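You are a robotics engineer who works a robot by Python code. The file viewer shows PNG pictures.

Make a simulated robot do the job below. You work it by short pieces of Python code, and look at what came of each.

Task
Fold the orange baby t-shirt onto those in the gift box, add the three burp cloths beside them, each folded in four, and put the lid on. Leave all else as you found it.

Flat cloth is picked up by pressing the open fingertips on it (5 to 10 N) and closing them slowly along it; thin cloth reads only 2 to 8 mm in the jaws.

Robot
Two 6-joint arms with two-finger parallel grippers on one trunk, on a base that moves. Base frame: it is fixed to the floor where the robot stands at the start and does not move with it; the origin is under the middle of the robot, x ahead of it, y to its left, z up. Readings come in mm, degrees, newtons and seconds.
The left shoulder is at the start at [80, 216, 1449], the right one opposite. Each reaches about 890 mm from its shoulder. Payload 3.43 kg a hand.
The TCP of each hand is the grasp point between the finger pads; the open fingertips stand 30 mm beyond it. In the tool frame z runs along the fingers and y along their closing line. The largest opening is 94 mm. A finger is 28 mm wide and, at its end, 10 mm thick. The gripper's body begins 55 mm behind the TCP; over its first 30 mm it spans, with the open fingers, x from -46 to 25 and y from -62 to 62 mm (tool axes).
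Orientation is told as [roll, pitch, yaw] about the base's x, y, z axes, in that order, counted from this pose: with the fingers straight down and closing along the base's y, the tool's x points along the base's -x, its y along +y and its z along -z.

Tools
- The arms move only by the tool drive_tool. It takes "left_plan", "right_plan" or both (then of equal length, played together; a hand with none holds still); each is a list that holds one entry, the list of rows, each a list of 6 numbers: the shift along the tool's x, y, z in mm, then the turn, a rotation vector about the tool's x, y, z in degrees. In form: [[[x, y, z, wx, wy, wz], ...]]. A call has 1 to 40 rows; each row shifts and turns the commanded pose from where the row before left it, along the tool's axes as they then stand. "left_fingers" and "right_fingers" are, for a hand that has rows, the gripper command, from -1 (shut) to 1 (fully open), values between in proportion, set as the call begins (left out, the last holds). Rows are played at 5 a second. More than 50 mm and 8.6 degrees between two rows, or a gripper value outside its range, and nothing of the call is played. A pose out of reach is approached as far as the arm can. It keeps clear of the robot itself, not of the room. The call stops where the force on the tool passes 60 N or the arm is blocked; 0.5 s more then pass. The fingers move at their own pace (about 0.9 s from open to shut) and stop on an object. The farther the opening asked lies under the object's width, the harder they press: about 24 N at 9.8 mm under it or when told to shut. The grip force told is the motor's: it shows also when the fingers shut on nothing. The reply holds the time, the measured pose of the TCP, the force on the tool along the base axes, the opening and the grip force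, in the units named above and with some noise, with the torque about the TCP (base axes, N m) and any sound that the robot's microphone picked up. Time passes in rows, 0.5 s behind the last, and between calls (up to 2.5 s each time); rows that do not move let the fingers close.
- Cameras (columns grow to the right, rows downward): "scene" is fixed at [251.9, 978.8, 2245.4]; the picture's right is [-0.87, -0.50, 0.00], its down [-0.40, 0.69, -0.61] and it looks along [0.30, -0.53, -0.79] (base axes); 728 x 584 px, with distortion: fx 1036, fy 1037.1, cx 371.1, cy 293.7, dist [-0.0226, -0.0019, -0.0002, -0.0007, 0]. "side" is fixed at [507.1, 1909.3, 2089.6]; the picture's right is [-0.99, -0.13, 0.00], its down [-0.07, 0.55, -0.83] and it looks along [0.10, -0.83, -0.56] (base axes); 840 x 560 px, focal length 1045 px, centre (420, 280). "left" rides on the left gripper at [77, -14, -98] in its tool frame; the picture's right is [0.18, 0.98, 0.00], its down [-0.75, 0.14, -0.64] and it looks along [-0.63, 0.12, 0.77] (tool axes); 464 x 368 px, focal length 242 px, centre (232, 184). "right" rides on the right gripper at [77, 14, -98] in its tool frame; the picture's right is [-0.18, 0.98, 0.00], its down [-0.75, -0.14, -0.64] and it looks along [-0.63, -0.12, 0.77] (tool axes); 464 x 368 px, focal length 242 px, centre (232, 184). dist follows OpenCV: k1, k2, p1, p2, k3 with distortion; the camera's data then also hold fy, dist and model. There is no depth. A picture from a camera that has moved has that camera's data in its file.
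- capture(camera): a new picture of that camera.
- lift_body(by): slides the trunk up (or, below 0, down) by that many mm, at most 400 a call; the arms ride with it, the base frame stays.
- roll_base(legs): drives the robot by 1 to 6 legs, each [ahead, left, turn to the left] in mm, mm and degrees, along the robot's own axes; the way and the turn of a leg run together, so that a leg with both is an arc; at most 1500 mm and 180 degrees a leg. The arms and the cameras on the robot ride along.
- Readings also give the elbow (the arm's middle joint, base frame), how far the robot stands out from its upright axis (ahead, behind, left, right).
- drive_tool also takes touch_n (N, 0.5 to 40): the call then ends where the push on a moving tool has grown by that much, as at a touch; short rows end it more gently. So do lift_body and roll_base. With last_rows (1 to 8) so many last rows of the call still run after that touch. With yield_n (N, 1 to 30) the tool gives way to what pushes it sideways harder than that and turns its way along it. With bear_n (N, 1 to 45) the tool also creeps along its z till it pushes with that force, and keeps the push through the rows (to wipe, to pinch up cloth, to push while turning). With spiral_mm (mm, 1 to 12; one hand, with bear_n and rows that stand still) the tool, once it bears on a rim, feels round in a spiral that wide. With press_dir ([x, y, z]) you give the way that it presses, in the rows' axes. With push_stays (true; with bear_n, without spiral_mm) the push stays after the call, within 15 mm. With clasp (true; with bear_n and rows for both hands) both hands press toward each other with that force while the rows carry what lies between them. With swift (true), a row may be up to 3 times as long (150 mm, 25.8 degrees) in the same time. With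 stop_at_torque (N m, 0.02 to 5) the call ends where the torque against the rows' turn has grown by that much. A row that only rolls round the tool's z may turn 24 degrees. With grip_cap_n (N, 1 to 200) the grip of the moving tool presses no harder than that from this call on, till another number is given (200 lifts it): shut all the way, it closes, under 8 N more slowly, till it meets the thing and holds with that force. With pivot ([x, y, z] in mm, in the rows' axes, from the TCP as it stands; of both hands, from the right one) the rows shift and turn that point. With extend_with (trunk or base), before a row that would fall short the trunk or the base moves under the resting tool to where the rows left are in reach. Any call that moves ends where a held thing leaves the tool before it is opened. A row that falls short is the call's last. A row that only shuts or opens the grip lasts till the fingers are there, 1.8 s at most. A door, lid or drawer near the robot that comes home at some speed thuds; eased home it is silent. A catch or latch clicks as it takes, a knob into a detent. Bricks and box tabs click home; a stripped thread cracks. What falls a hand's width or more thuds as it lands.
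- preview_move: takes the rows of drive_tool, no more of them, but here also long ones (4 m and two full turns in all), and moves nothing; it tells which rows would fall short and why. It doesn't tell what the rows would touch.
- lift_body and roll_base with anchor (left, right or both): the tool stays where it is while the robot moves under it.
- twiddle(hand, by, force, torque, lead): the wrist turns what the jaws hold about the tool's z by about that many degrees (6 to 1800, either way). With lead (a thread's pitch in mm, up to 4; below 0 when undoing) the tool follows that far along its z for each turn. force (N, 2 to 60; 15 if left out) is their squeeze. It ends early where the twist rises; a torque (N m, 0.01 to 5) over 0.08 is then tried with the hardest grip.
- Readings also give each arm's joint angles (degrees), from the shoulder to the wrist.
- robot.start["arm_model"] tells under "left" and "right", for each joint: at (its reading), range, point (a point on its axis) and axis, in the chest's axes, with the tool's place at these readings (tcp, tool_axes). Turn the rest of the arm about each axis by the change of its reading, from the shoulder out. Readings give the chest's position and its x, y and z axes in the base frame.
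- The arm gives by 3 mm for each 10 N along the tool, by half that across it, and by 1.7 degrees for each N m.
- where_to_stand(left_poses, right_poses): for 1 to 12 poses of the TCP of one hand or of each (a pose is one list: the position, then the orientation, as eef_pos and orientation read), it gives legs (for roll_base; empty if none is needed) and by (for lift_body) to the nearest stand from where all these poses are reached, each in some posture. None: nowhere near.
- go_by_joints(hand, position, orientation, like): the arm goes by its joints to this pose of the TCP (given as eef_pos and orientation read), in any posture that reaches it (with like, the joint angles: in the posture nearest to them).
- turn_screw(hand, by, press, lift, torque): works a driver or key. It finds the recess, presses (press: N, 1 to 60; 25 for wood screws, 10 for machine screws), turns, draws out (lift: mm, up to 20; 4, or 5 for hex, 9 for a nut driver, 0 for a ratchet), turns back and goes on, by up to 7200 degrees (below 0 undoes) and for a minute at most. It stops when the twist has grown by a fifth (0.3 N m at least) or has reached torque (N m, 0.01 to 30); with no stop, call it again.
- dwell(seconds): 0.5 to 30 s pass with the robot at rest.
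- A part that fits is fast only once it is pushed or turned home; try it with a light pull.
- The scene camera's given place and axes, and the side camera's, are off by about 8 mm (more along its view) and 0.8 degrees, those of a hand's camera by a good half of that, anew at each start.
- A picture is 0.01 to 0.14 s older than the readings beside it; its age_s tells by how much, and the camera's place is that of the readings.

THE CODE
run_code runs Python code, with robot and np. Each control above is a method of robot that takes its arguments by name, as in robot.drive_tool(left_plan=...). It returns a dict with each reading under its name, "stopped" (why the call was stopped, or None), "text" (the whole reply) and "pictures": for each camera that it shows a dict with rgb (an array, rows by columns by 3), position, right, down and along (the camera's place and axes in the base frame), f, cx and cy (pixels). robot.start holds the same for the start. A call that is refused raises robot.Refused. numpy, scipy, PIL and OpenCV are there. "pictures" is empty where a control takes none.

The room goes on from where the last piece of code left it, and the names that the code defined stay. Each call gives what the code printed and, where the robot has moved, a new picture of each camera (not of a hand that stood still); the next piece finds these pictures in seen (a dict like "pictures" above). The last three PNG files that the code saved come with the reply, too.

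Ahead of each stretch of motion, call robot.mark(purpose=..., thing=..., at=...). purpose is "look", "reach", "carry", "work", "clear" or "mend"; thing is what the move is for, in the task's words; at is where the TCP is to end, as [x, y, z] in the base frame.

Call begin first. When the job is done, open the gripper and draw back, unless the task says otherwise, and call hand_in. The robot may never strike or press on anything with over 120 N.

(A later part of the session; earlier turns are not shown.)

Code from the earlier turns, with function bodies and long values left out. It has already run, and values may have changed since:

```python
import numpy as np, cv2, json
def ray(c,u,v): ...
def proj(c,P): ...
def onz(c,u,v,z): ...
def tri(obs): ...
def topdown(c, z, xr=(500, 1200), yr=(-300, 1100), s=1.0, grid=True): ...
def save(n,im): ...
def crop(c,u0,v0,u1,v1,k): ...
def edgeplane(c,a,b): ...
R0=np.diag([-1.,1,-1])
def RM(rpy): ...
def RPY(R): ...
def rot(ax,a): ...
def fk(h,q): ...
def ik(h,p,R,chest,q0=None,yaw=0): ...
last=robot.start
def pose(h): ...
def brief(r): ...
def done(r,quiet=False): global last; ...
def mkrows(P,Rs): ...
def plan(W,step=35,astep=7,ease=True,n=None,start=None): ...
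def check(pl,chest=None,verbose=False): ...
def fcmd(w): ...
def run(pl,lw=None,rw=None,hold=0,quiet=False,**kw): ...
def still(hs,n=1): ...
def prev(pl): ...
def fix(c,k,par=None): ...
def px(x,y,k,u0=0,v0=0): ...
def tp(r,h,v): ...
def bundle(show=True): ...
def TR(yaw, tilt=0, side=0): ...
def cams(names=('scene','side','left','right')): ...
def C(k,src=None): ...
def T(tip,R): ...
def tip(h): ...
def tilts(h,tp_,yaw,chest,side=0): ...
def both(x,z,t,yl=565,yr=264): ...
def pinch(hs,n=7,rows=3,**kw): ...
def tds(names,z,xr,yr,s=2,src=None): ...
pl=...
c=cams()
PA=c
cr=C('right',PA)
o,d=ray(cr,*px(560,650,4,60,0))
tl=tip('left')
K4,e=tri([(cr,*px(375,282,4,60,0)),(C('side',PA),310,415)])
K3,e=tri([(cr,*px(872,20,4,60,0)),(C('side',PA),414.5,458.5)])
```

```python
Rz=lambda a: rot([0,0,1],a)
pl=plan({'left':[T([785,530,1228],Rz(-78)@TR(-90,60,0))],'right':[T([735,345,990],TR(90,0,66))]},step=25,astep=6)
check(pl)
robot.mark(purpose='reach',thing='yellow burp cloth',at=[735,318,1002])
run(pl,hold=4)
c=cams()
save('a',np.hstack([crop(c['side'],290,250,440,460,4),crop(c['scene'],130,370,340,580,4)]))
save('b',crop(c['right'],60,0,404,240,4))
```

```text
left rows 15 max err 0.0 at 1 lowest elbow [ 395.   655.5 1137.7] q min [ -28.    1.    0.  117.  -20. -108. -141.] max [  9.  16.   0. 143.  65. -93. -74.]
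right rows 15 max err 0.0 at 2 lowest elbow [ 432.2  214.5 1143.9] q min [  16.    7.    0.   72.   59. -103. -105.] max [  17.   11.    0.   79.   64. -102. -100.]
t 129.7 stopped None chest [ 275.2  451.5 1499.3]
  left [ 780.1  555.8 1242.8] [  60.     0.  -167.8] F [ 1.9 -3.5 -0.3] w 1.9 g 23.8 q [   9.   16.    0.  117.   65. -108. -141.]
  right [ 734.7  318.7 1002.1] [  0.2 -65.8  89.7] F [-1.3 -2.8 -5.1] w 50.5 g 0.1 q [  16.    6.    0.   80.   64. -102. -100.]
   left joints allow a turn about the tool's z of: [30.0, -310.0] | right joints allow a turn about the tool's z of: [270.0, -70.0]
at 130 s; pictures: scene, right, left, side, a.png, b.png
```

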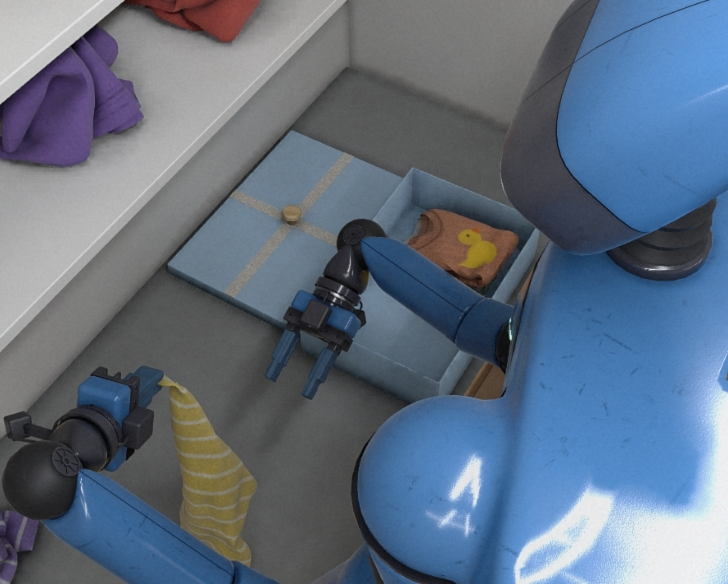

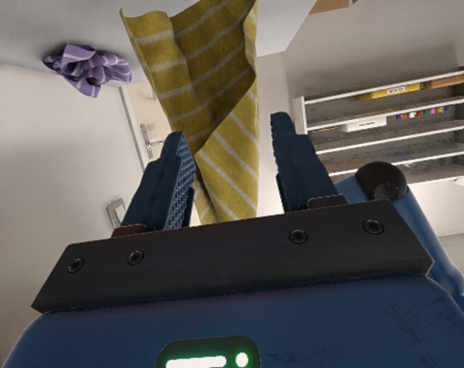

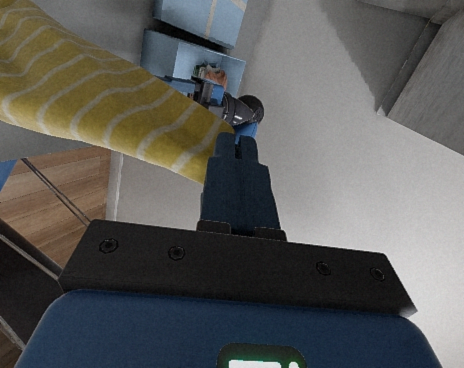

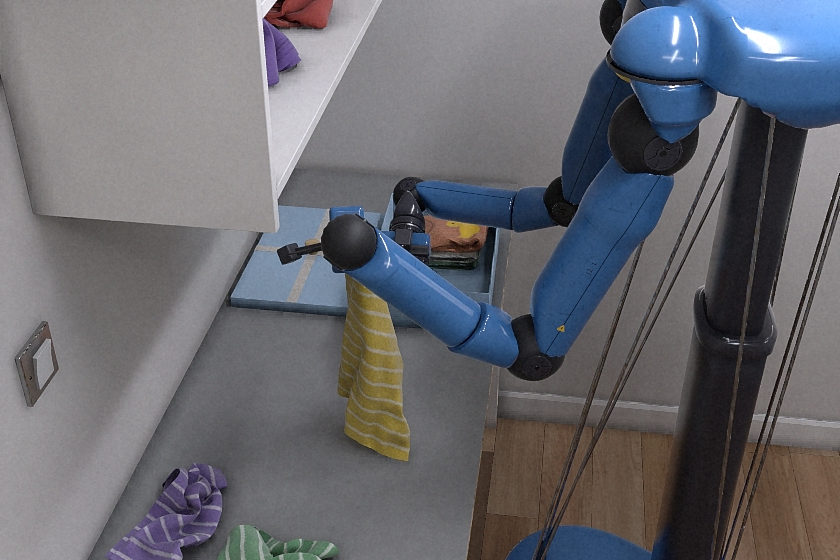

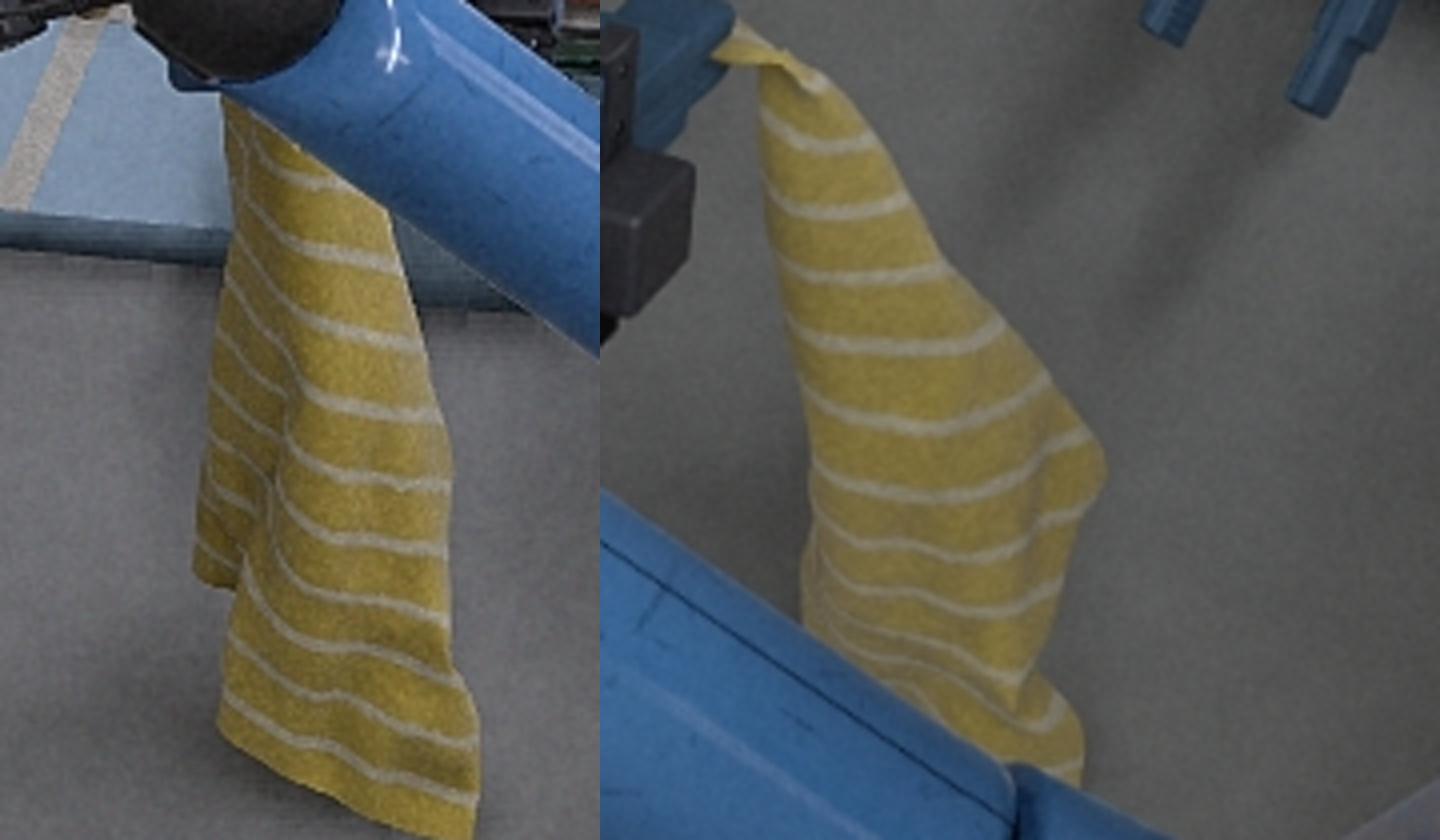

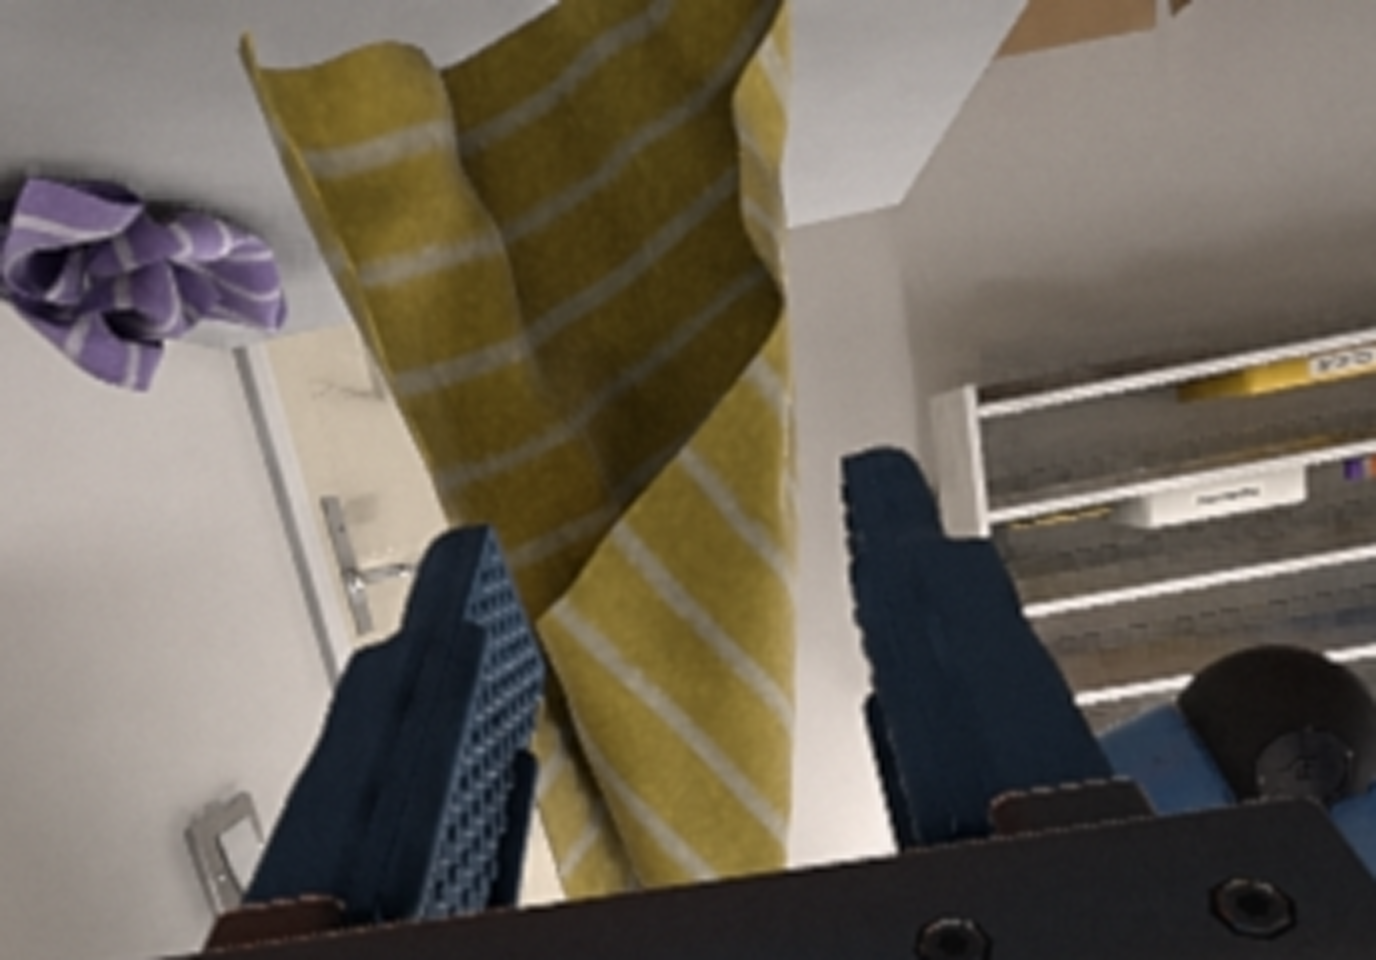

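```python
PA=c; cr=C('right',PA); tl=tip('left'); print(tl)
o,d=ray(cr,*px(245,33,4,60,0))
for s in range(230,340,15):
    p=o+s*d; print(s,p,round(np.linalg.norm(p-tl),1),proj(C('left',PA),p),proj(C('side',PA),p),proj(C('scene',PA),p))
save('a',crop(PA['side'],320,340,420,470,8))
save('b',crop(PA['left'],0,0,300,240,4))
```

```text
[ 785.6  530.4 1227.8]
230 [800.8 393.5 886.8] 367.8 [[80.3 28.5]] [[358.5 355. ]] [[236.4 429.7]]
245 [806.1 406.3 881. ] 368.9 [[68.9 21.2]] [[354.6 361.5]] [[229.  436.6]]
260 [811.4 419.1 875.3] 370.6 [[56.7 13.4]] [[350.7 368. ]] [[221.6 443.5]]
275 [816.7 431.8 869.5] 372.9 [[43.6  5. ]] [[346.7 374.6]] [[214.3 450.4]]
290 [822.  444.6 863.7] 375.8 [[29.5 -4. ]] [[342.7 381.2]] [[206.9 457.3]]
305 [827.3 457.4 857.9] 379.3 [[ 14.4 -13.7]] [[338.7 387.8]] [[199.5 464.2]]
320 [832.5 470.2 852.1] 383.3 [[ -2.  -24.2]] [[334.7 394.5]] [[192.1 471.1]]
335 [837.8 483.  846.4] 387.9 [[-19.7 -35.5]] [[330.6 401.3]] [[184.7 478. ]]
at 130 s; pictures: a.png, b.png
```

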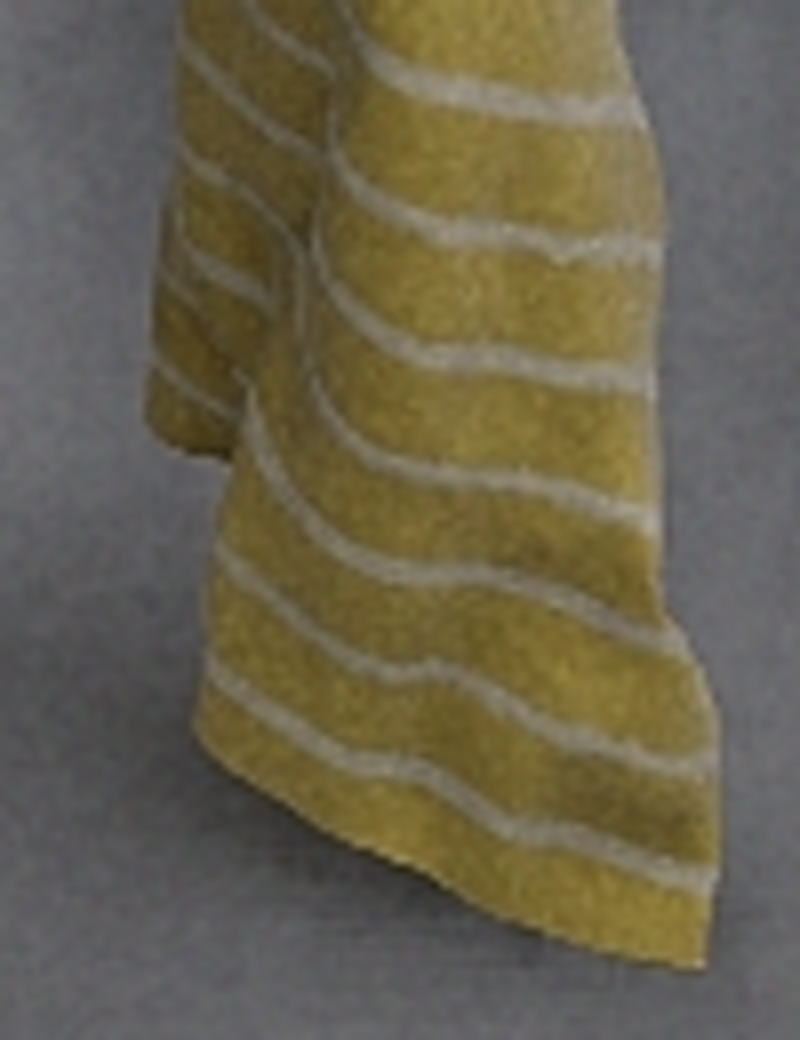

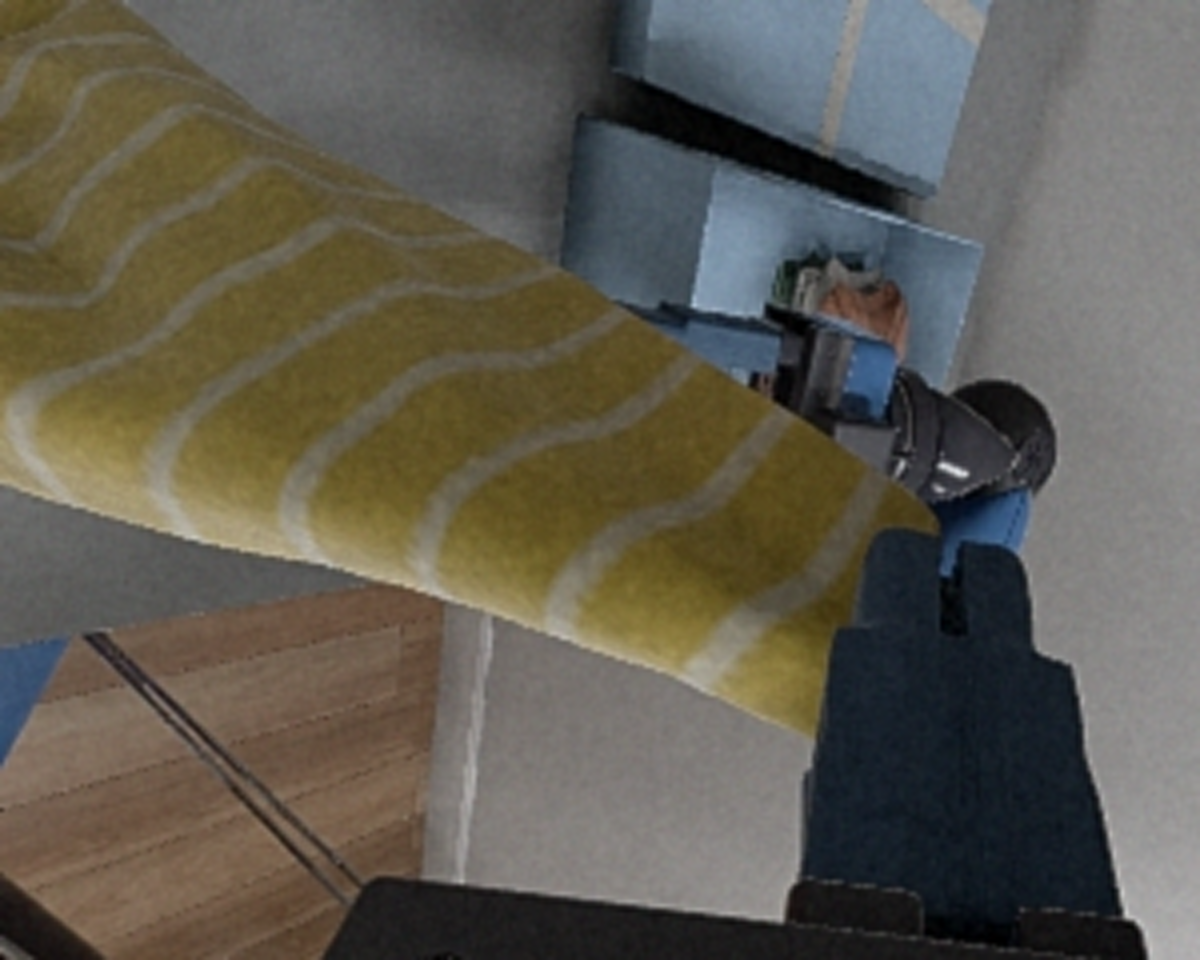

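```python
RG=Rz(-18)@TR(90,0,60)
pl=plan({'right':[T([797,383,888],RG)]},step=25)
check(pl)
robot.mark(purpose='reach',thing='yellow burp cloth',at=[789,358,903])
run(pl,rw=44)
c=cams(['right'])
save('b',crop(c['right'],100,40,360,240,5))
```

```text
right rows 7 max err 0.0 at 2 lowest elbow [ 431.3  215.2 1143.7] q min [   7.    7.    0.   61.   63. -102. -102.] max [  16.    9.    0.   80.   64.  -71. -100.]
t 131.7 stopped None chest [ 275.4  451.5 1499.3]
  left [ 780.1  556.5 1243.3] [  60.     0.  -167.8] F [ 2.5 -3.1 -0.5] w 1.9 g 24.0 q [   9.   16.    0.  117.   65. -108. -141.]
  right [789.3 358.6 903.7] [ -0.3 -60.2  72.5] F [-2.  -2.3 -3.3] w 44.5 g 0.1 q [   7.    9.    0.   61.   64.  -71. -103.]
   right joints allow a turn about the tool's z of: [270.0, -70.0]
at 132 s; pictures: scene, right, side, b.png
```

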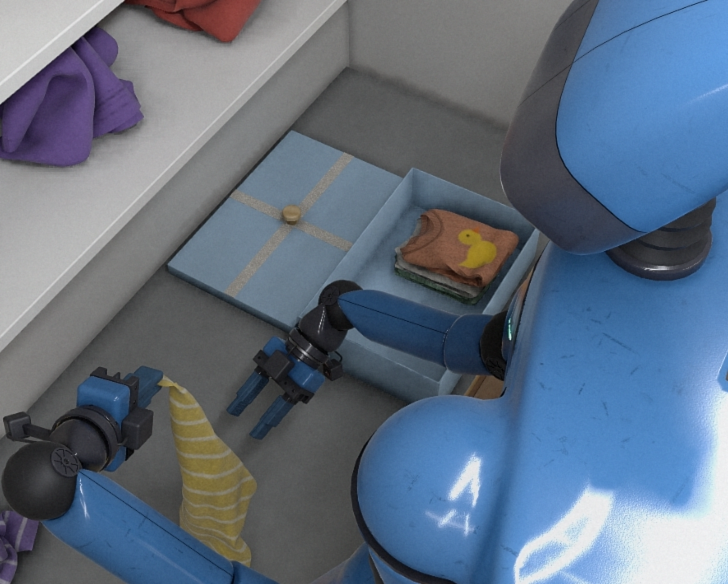

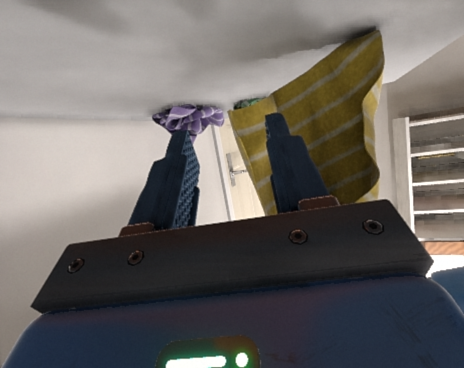

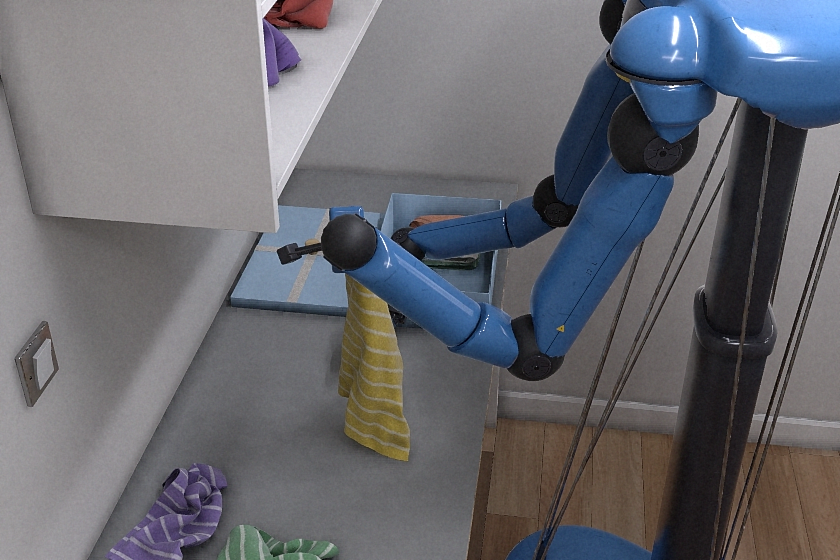

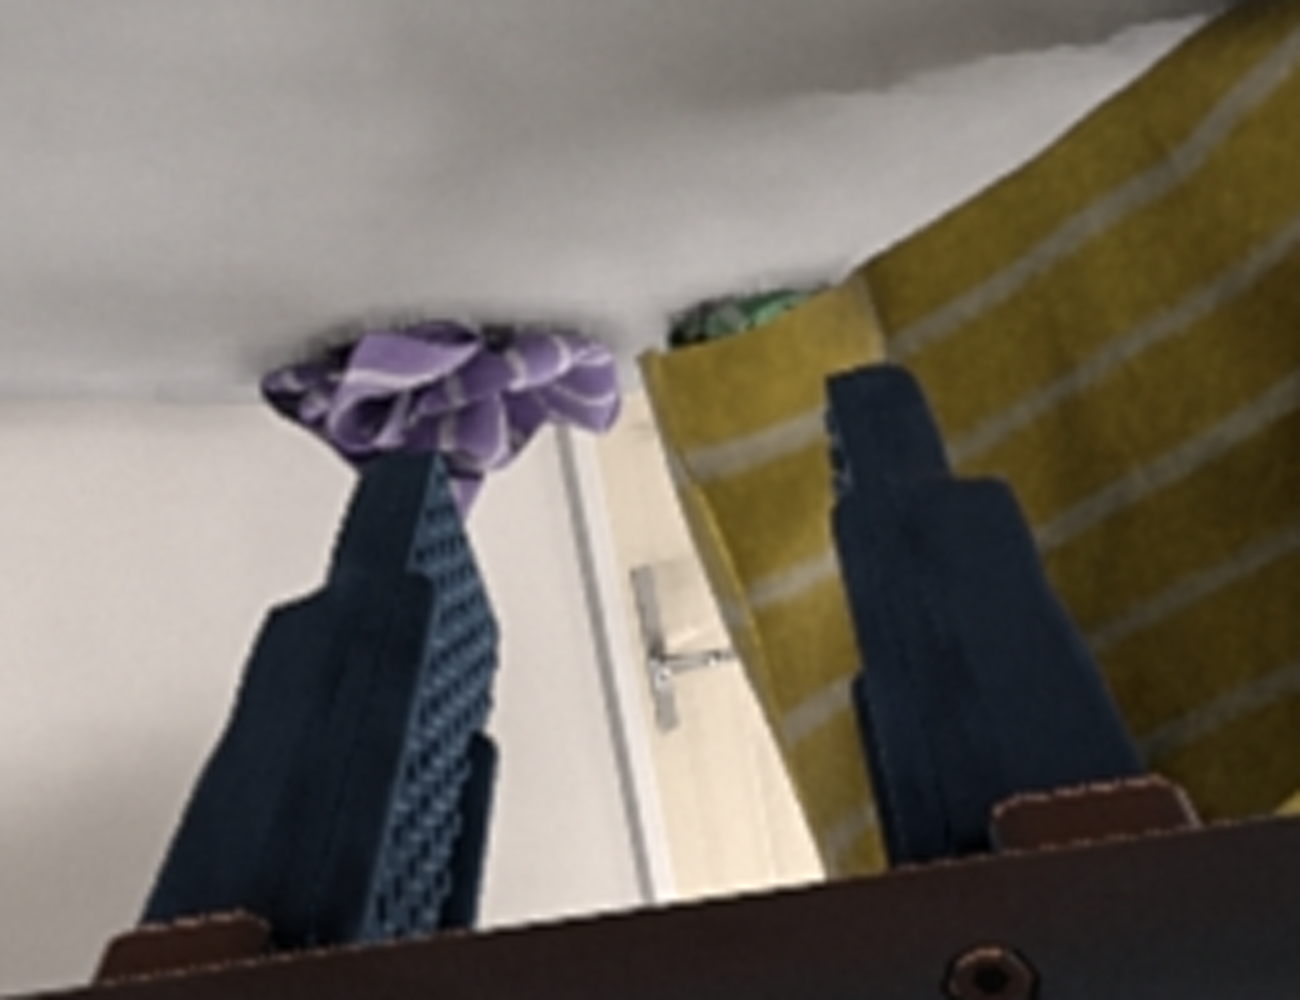

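```python
cr2=C('right',c)
for n,a,b in [('K4',(245,33),(641,354)),('turn',(262,68),(668,352)),('stripe1',(305,168),(692,470)),('bulge',(440,72),(858,275)),('stripe2',(357,282),(750,605))]:
    print(n,*tri([(cr,*px(*a,4,60,0)),(cr2,*px(*b,5,100,40))]))
```

```text
K4 [824.  449.6 861.5] [0.0, 0.0]
turn [830.4 474.1 858.9] [1.6, 1.6]
stripe1 [828.6 476.5 882. ] [0.0, 0.0]
bulge [804.6 543.6 842.4] [0.9, 0.9]
stripe2 [822.7 479.4 910.7] [0.7, 0.7]
at 132 s; pictures: none, as the robot has not moved
```

```python
pl=plan({'right':[T([818,440,872],RG),T([829,471,861],RG)]},step=20)
check(pl)
robot.mark(purpose='reach',thing='yellow burp cloth',at=[821,446,876])
run(pl,quiet=True)
run(still(['right'],2),rw=0,grip_cap_n=200)
c=cams(['right'])
save('b',crop(c['right'],100,40,360,240,5))
```

```text
right rows 7 max err 0.0 at 1 lowest elbow [ 450.7  224.3 1147.9] q min [  -6.    9.    0.   40.   64.  -71. -108.] max [   7.   20.    0.   61.   72.  -56. -103.]
t 134.4 stopped None chest [ 275.1  451.5 1499.3]
  left [ 779.8  556.5 1243.4] [  60.     0.  -167.8] F [ 2.3 -3.2 -0.5] w 1.9 g 24.3 q [   9.   16.    0.  117.   65. -108. -141.]
  right [820.6 446.1 876. ] [ -0.3 -60.1  72. ] F [-1.3 -3.  -1.9] w 6.3 g 23.8 q [  -6.   19.    0.   41.   72.  -56. -108.]
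   right joints allow a turn about the tool's z of: [280.0, -60.0]
at 134 s; pictures: scene, right, side, b.png
```

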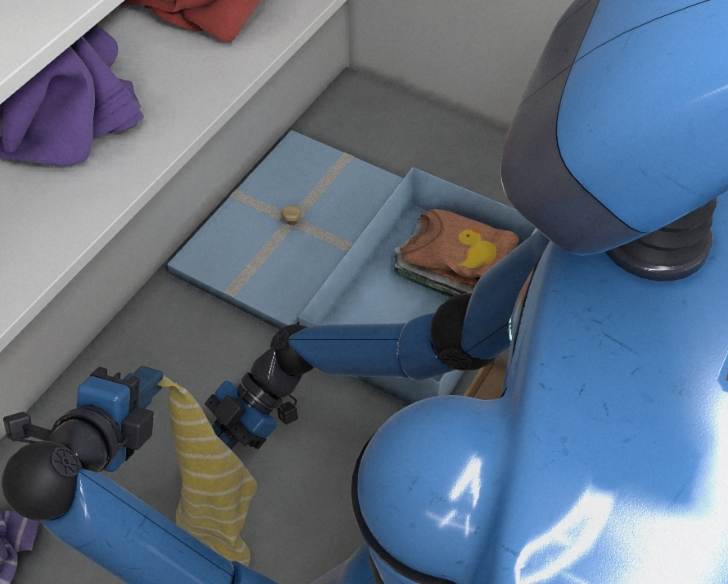

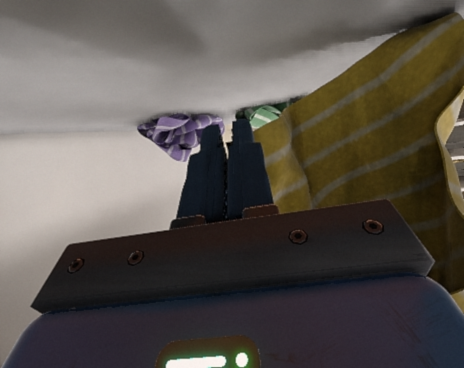

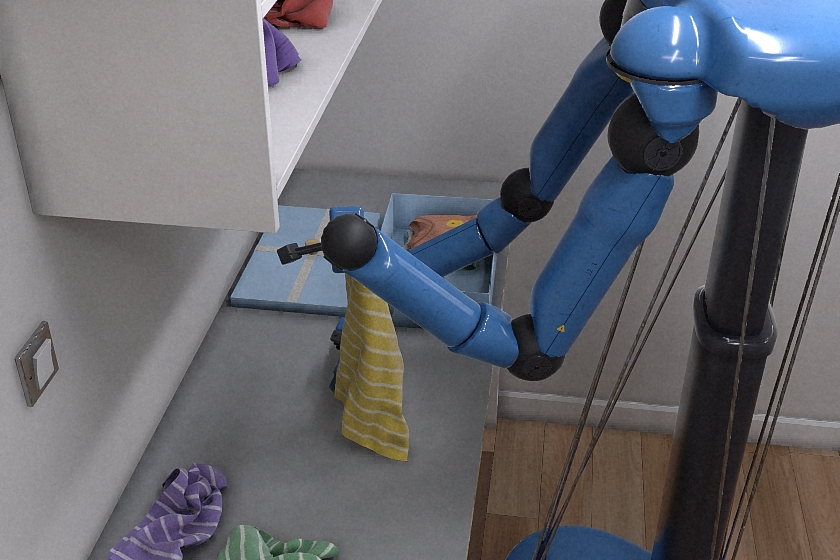

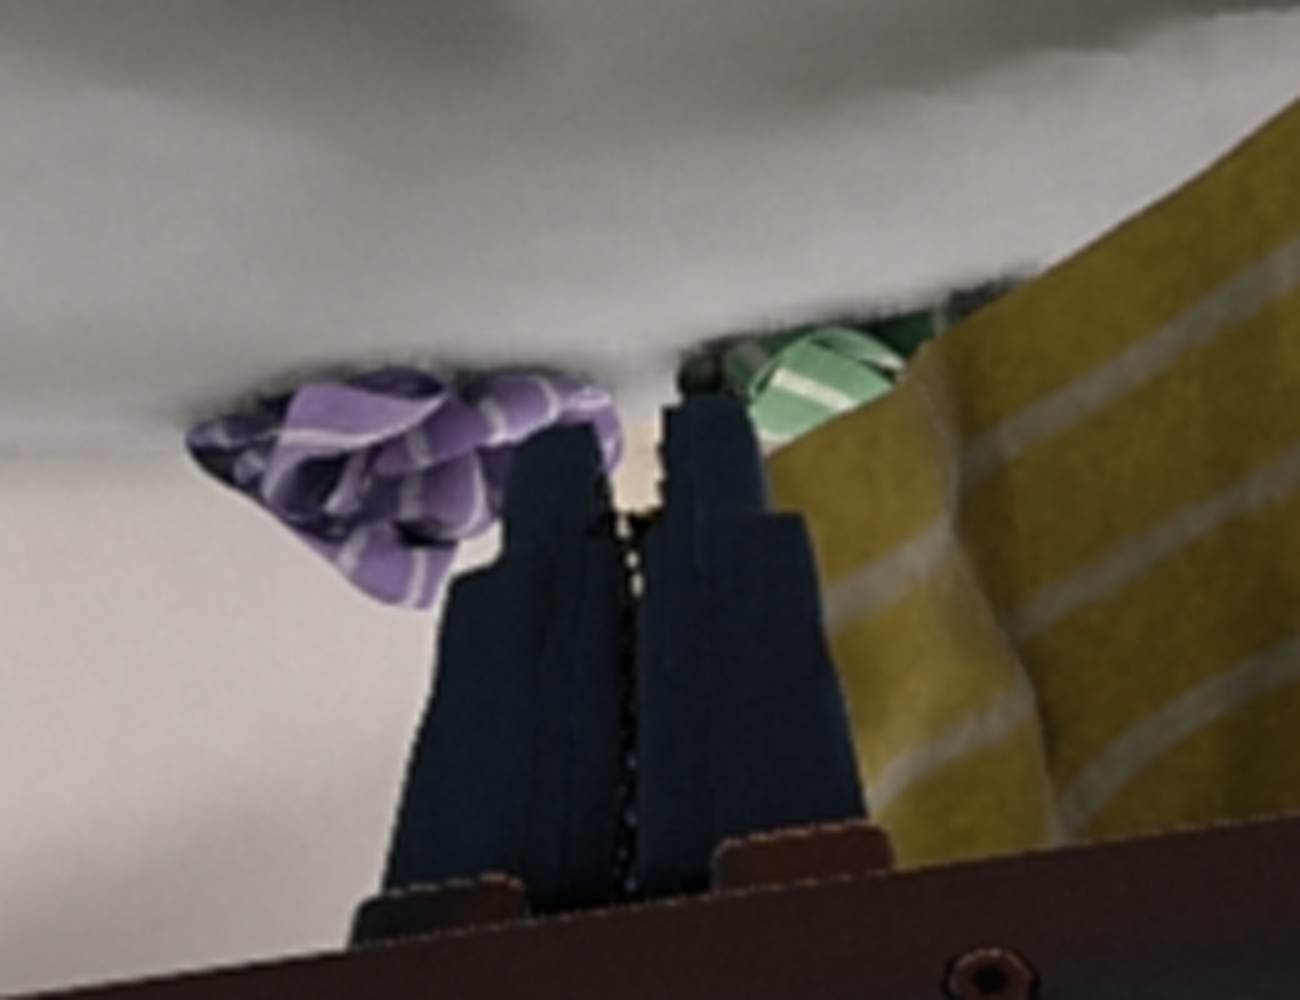

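```python
pl=plan({'left':[T([760,570,1180],Rz(-45)@TR(-90,42,0)),T([700,600,1085],TR(-90,20,0))],
         'right':[T([780,350,975],Rz(-10)@TR(90,8,35)),T([700,250,1085],TR(90,20,8))]},step=25,astep=6)
check(pl)
robot.mark(purpose='work',thing='yellow burp cloth',at=[690,600,1113])
run(pl,hold=3)
c=cams()
save('a',np.hstack([crop(c['left'],60,0,404,240,3),crop(c['right'],100,0,364,240,3)]))
```

```text
left rows 17 max err 0.0 at 3 lowest elbow [ 357.5  666.6 1135.2] q min [ -14.   -5.    0.  117.   -5. -109. -141.] max [   9.   16.    0.  138.   65. -104.  -78.]
right rows 17 max err 0.0 at 15 lowest elbow [ 352.9  236.2 1135.2] q min [  -6.   -7.    0.   40.    9. -109. -108.] max [  4.  19.   0. 135.  72. -56. -77.]
t 138.5 stopped None chest [ 275.3  451.5 1499.3]
  left [ 689.6  599.6 1113.3] [ 19.8   0.  -90. ] F [1.8 1.5 1.2] w 1.9 g 24.0 q [ -14.   -5.    0.  134.   -5. -110.  -78.]
  right [ 692.   245.2 1113.4] [-19.8  -8.3  90.1] F [-0.2 -0.6 -0.2] w 6.3 g 23.9 q [   4.   -6.    0.  135.   10. -109.  -88.]
   left joints allow a turn about the tool's z of: [90.0, -250.0] | right joints allow a turn about the tool's z of: [260.0, -80.0]
at 139 s; pictures: scene, right, left, side, a.png
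```

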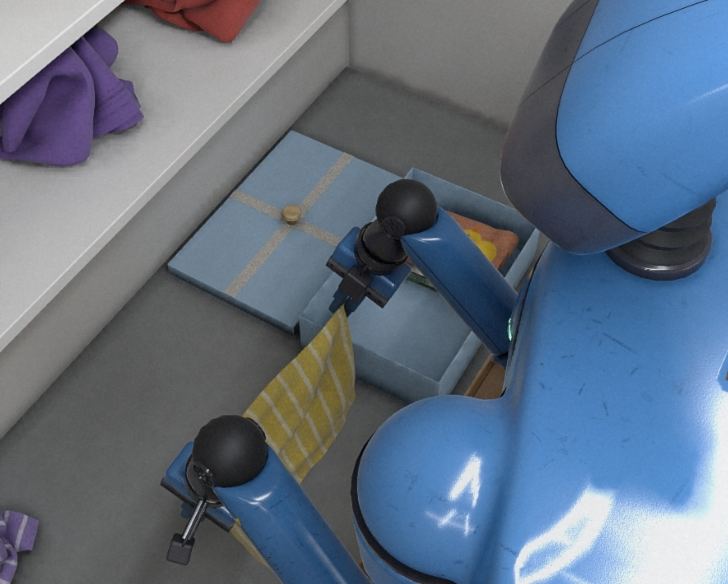

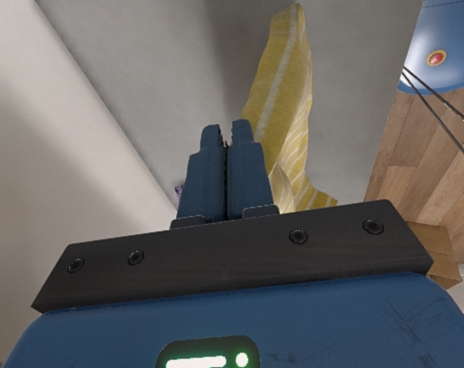

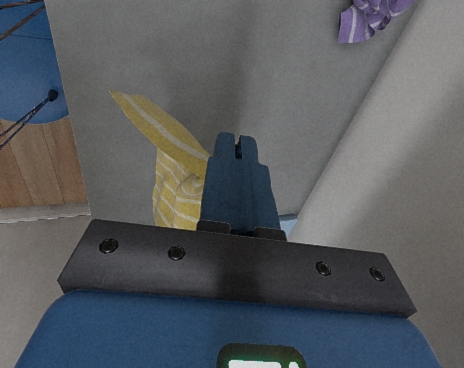

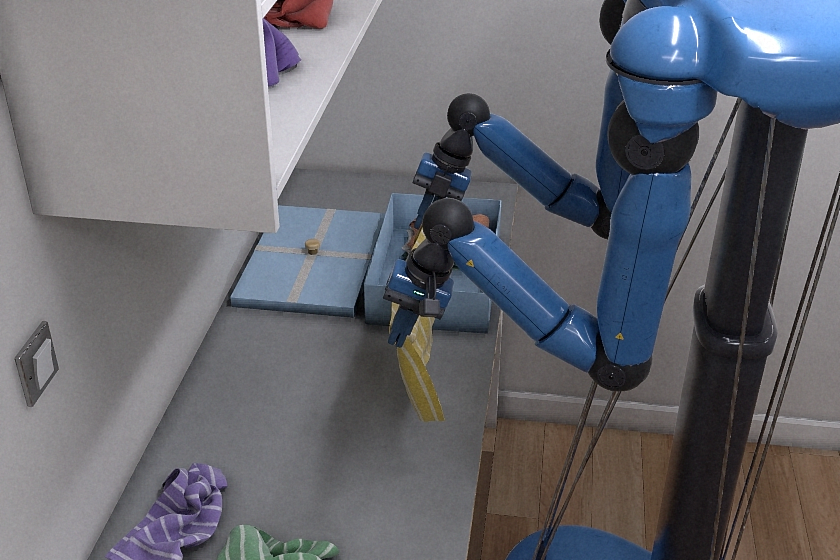

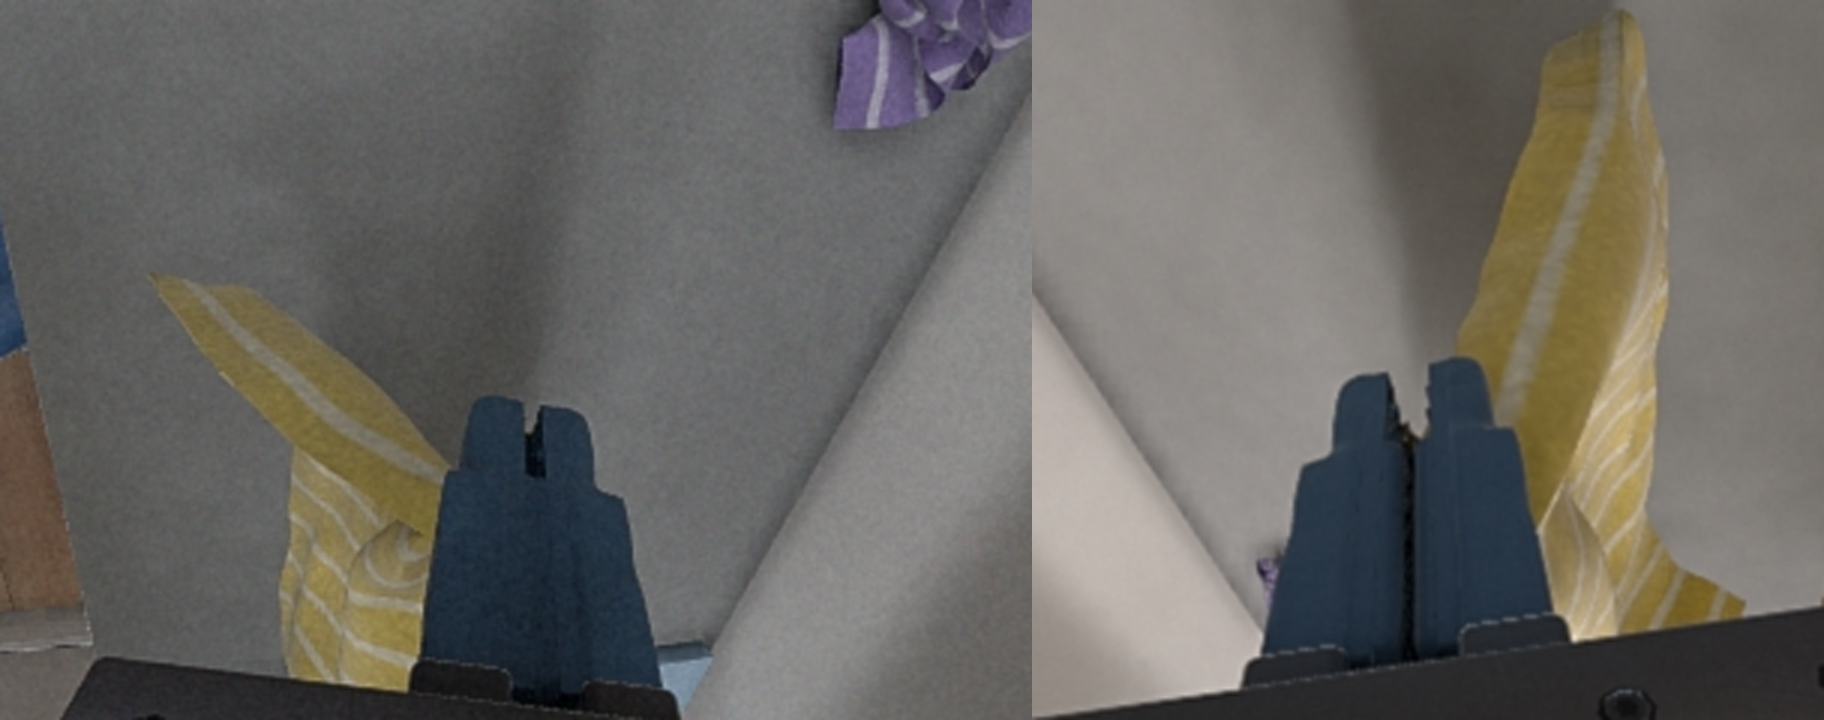

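```python
pl=plan({'left':[T([700,614,1085],TR(-90,20,0))],'right':[T([700,240,1085],TR(90,20,8))]},n=4,ease=False)
run(pl,touch_n=5)
print(np.linalg.norm(tip('left')-tip('right')))
c=cams()
save('a',np.hstack([crop(c['left'],60,0,404,240,3),crop(c['right'],100,0,364,240,3)]))
save('b',np.hstack([crop(c['scene'],220,290,380,500,4),crop(c['side'],360,220,480,430,4)]))
```

```text
t 142.8 stopped stopped in row 4 (left hand): the force on the tool changed by as much as was asked; the commanded pose now lies on the row's line, as far along as the tool got chest [ 275.1  451.5 1499.3]
  left [ 690.1  612.  1113.5] [ 20.2  -0.3 -90.3] F [ 0.3 -2.2 -0.2] w 1.9 g 23.3 q [ -12.   -6.    0.  135.   -4. -109.  -81.]
  right [ 689.4  238.  1112.7] [-20.1  -7.9  90.2] F [ 0.2  2.6 -1. ] w 6.4 g 24.2 q [   6.   -7.    0.  135.   10. -109.  -89.]
   left joints allow a turn about the tool's z of: [90.0, -250.0] | right joints allow a turn about the tool's z of: [260.0, -80.0] | stopped in row 4 (left hand): the force on the tool changed by as much as was asked; the commanded pose now lies on the row's line, as far along as the tool got
369.8913746782726
at 143 s; pictures: scene, right, left, side, a.png, b.png
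```

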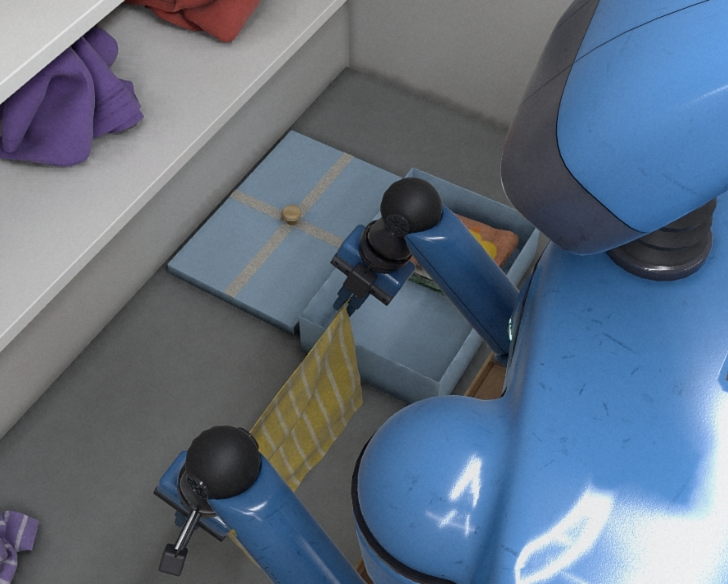

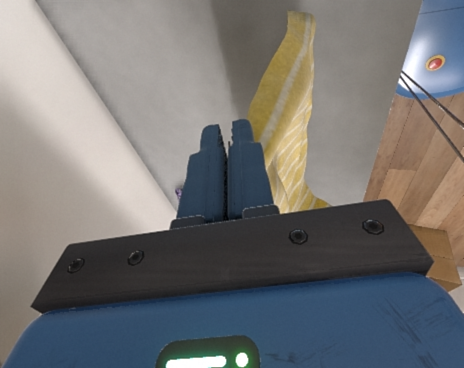

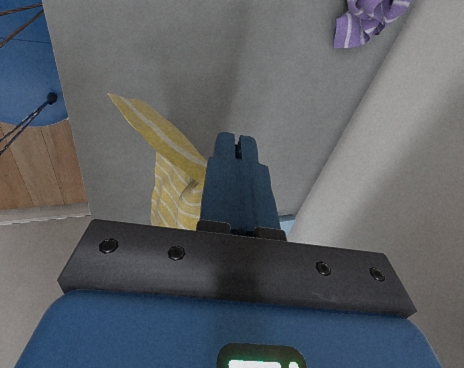

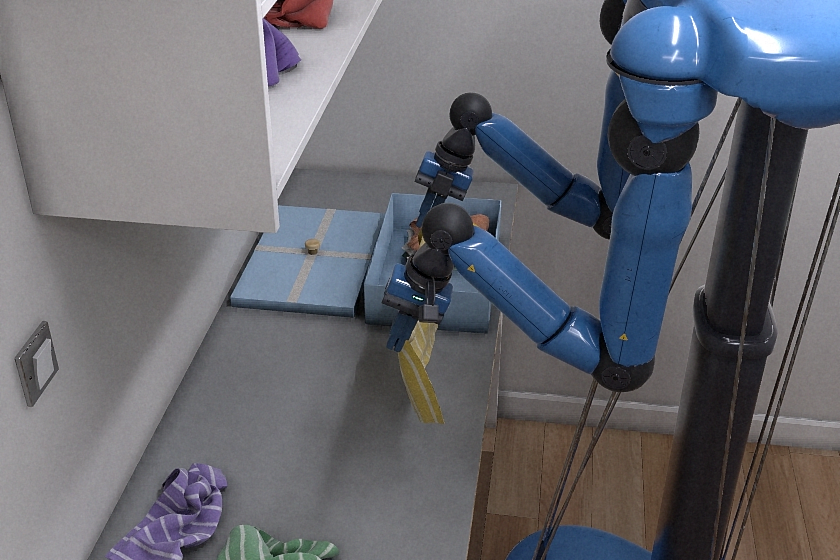

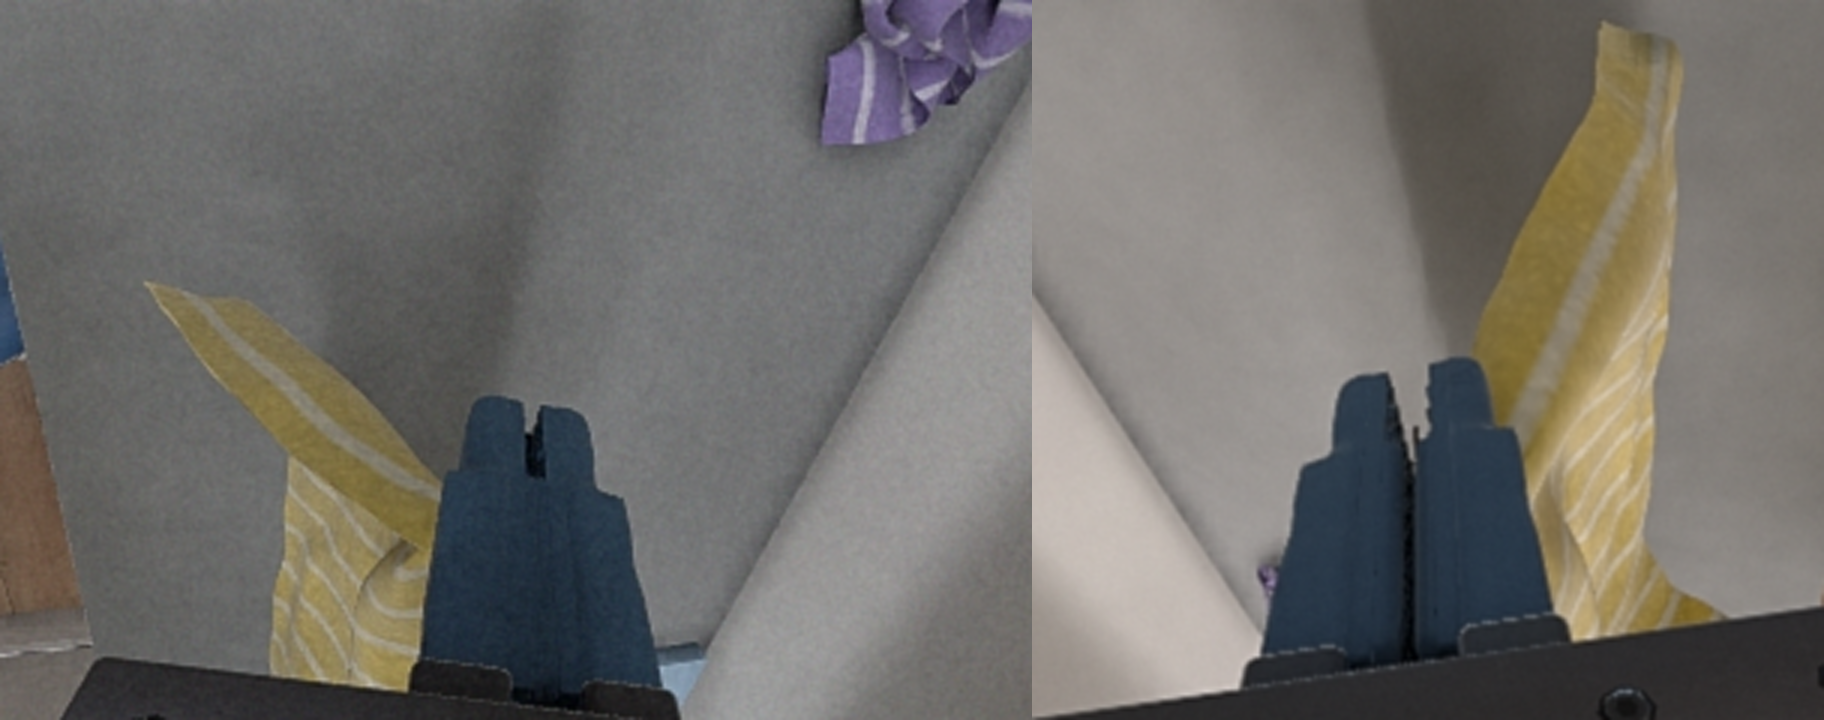

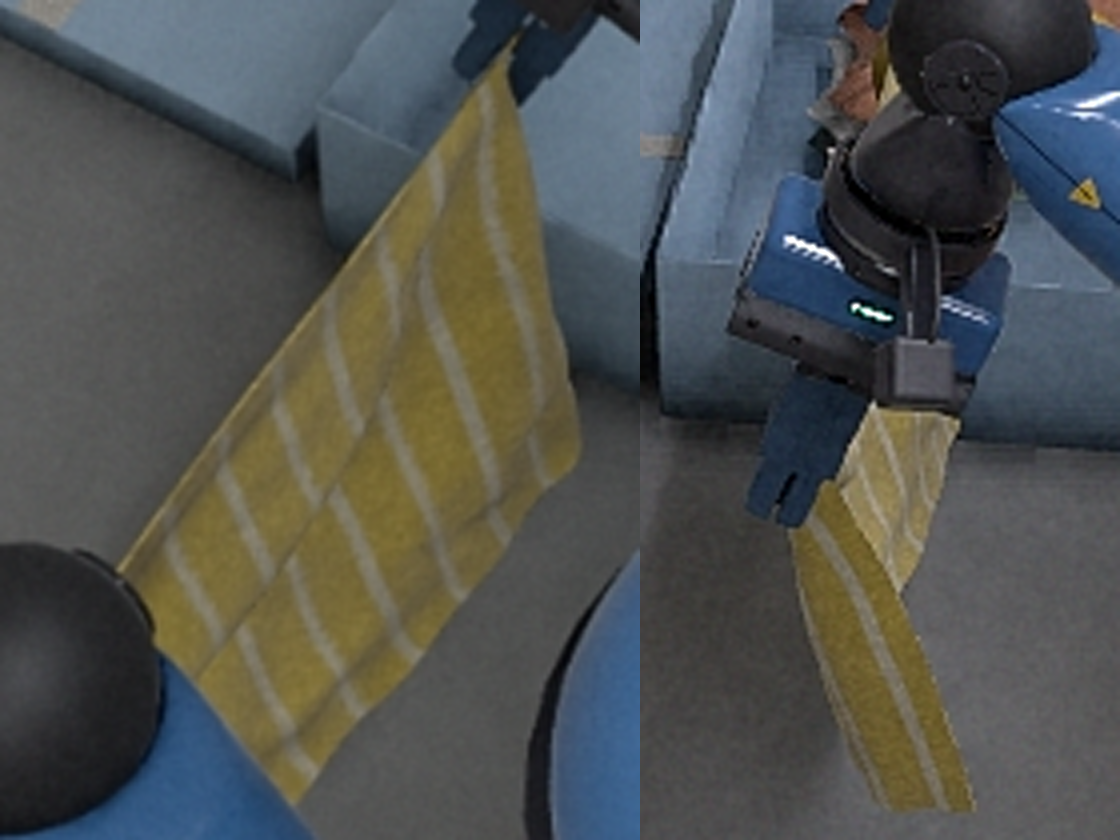

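```python
def TS(yaw,tilt,side): return rot([0,1,0],-tilt)@rot([1,0,0],side)@rot([0,0,1],yaw)@R0
pl=plan({'left':[T([660,613,1070],TS(-90,20,28))],'right':[T([660,240,1062],TS(90,20,-18))]},step=12,astep=5)
check(pl)
robot.mark(purpose='work',thing='yellow burp cloth',at=[651,599,1095])
run(pl,hold=2)
c=cams()
save('a',np.hstack([crop(c['left'],60,0,404,240,3),crop(c['right'],100,0,364,240,3)]))
save('b',np.hstack([crop(c['scene'],220,310,400,520,4),crop(c['side'],370,240,490,450,4)]))
```

```text
left rows 8 max err 4.4 at 8 lowest elbow [ 354.4  667.4 1135.2] q min [ -35.   -7.    0.  127.  -38. -115.  -81.] max [ -12.   -6.    0.  135.   -4. -109.  -69.]
right rows 8 max err 0.0 at 8 lowest elbow [ 348.4  236.8 1135.2] q min [ -18.  -14.    0.  135.  -24. -109.  -89.] max [   6.   -7.    0.  137.   10. -106.  -78.]
t 144.9 stopped None chest [ 275.   451.5 1499.3]
  left [ 653.4  600.5 1094.1] [ 22.1  24.7 -80.1] F [2.2 1.8 0.6] w 1.9 g 23.9 q [ -34.   -7.    0.  128.  -37. -115.  -69.]
  right [ 649.9  248.6 1089.4] [-20.8  17.1  83.4] F [ 0.2 -0.1  0.1] w 6.4 g 23.7 q [ -18.  -14.    0.  135.  -25. -107.  -78.]
   left hand out of reach, approached as far as the arm can: row 8 (row 8: joint 5 at its end (1 is at the shoulder); short by 3.0 mm and 2.0 degrees) | left joints allow a turn about the tool's z of: [100.0, -240.0] | right joints allow a turn about the tool's z of: [250.0, -90.0]
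at 145 s; pictures: scene, right, left, side, a.png, b.png
```

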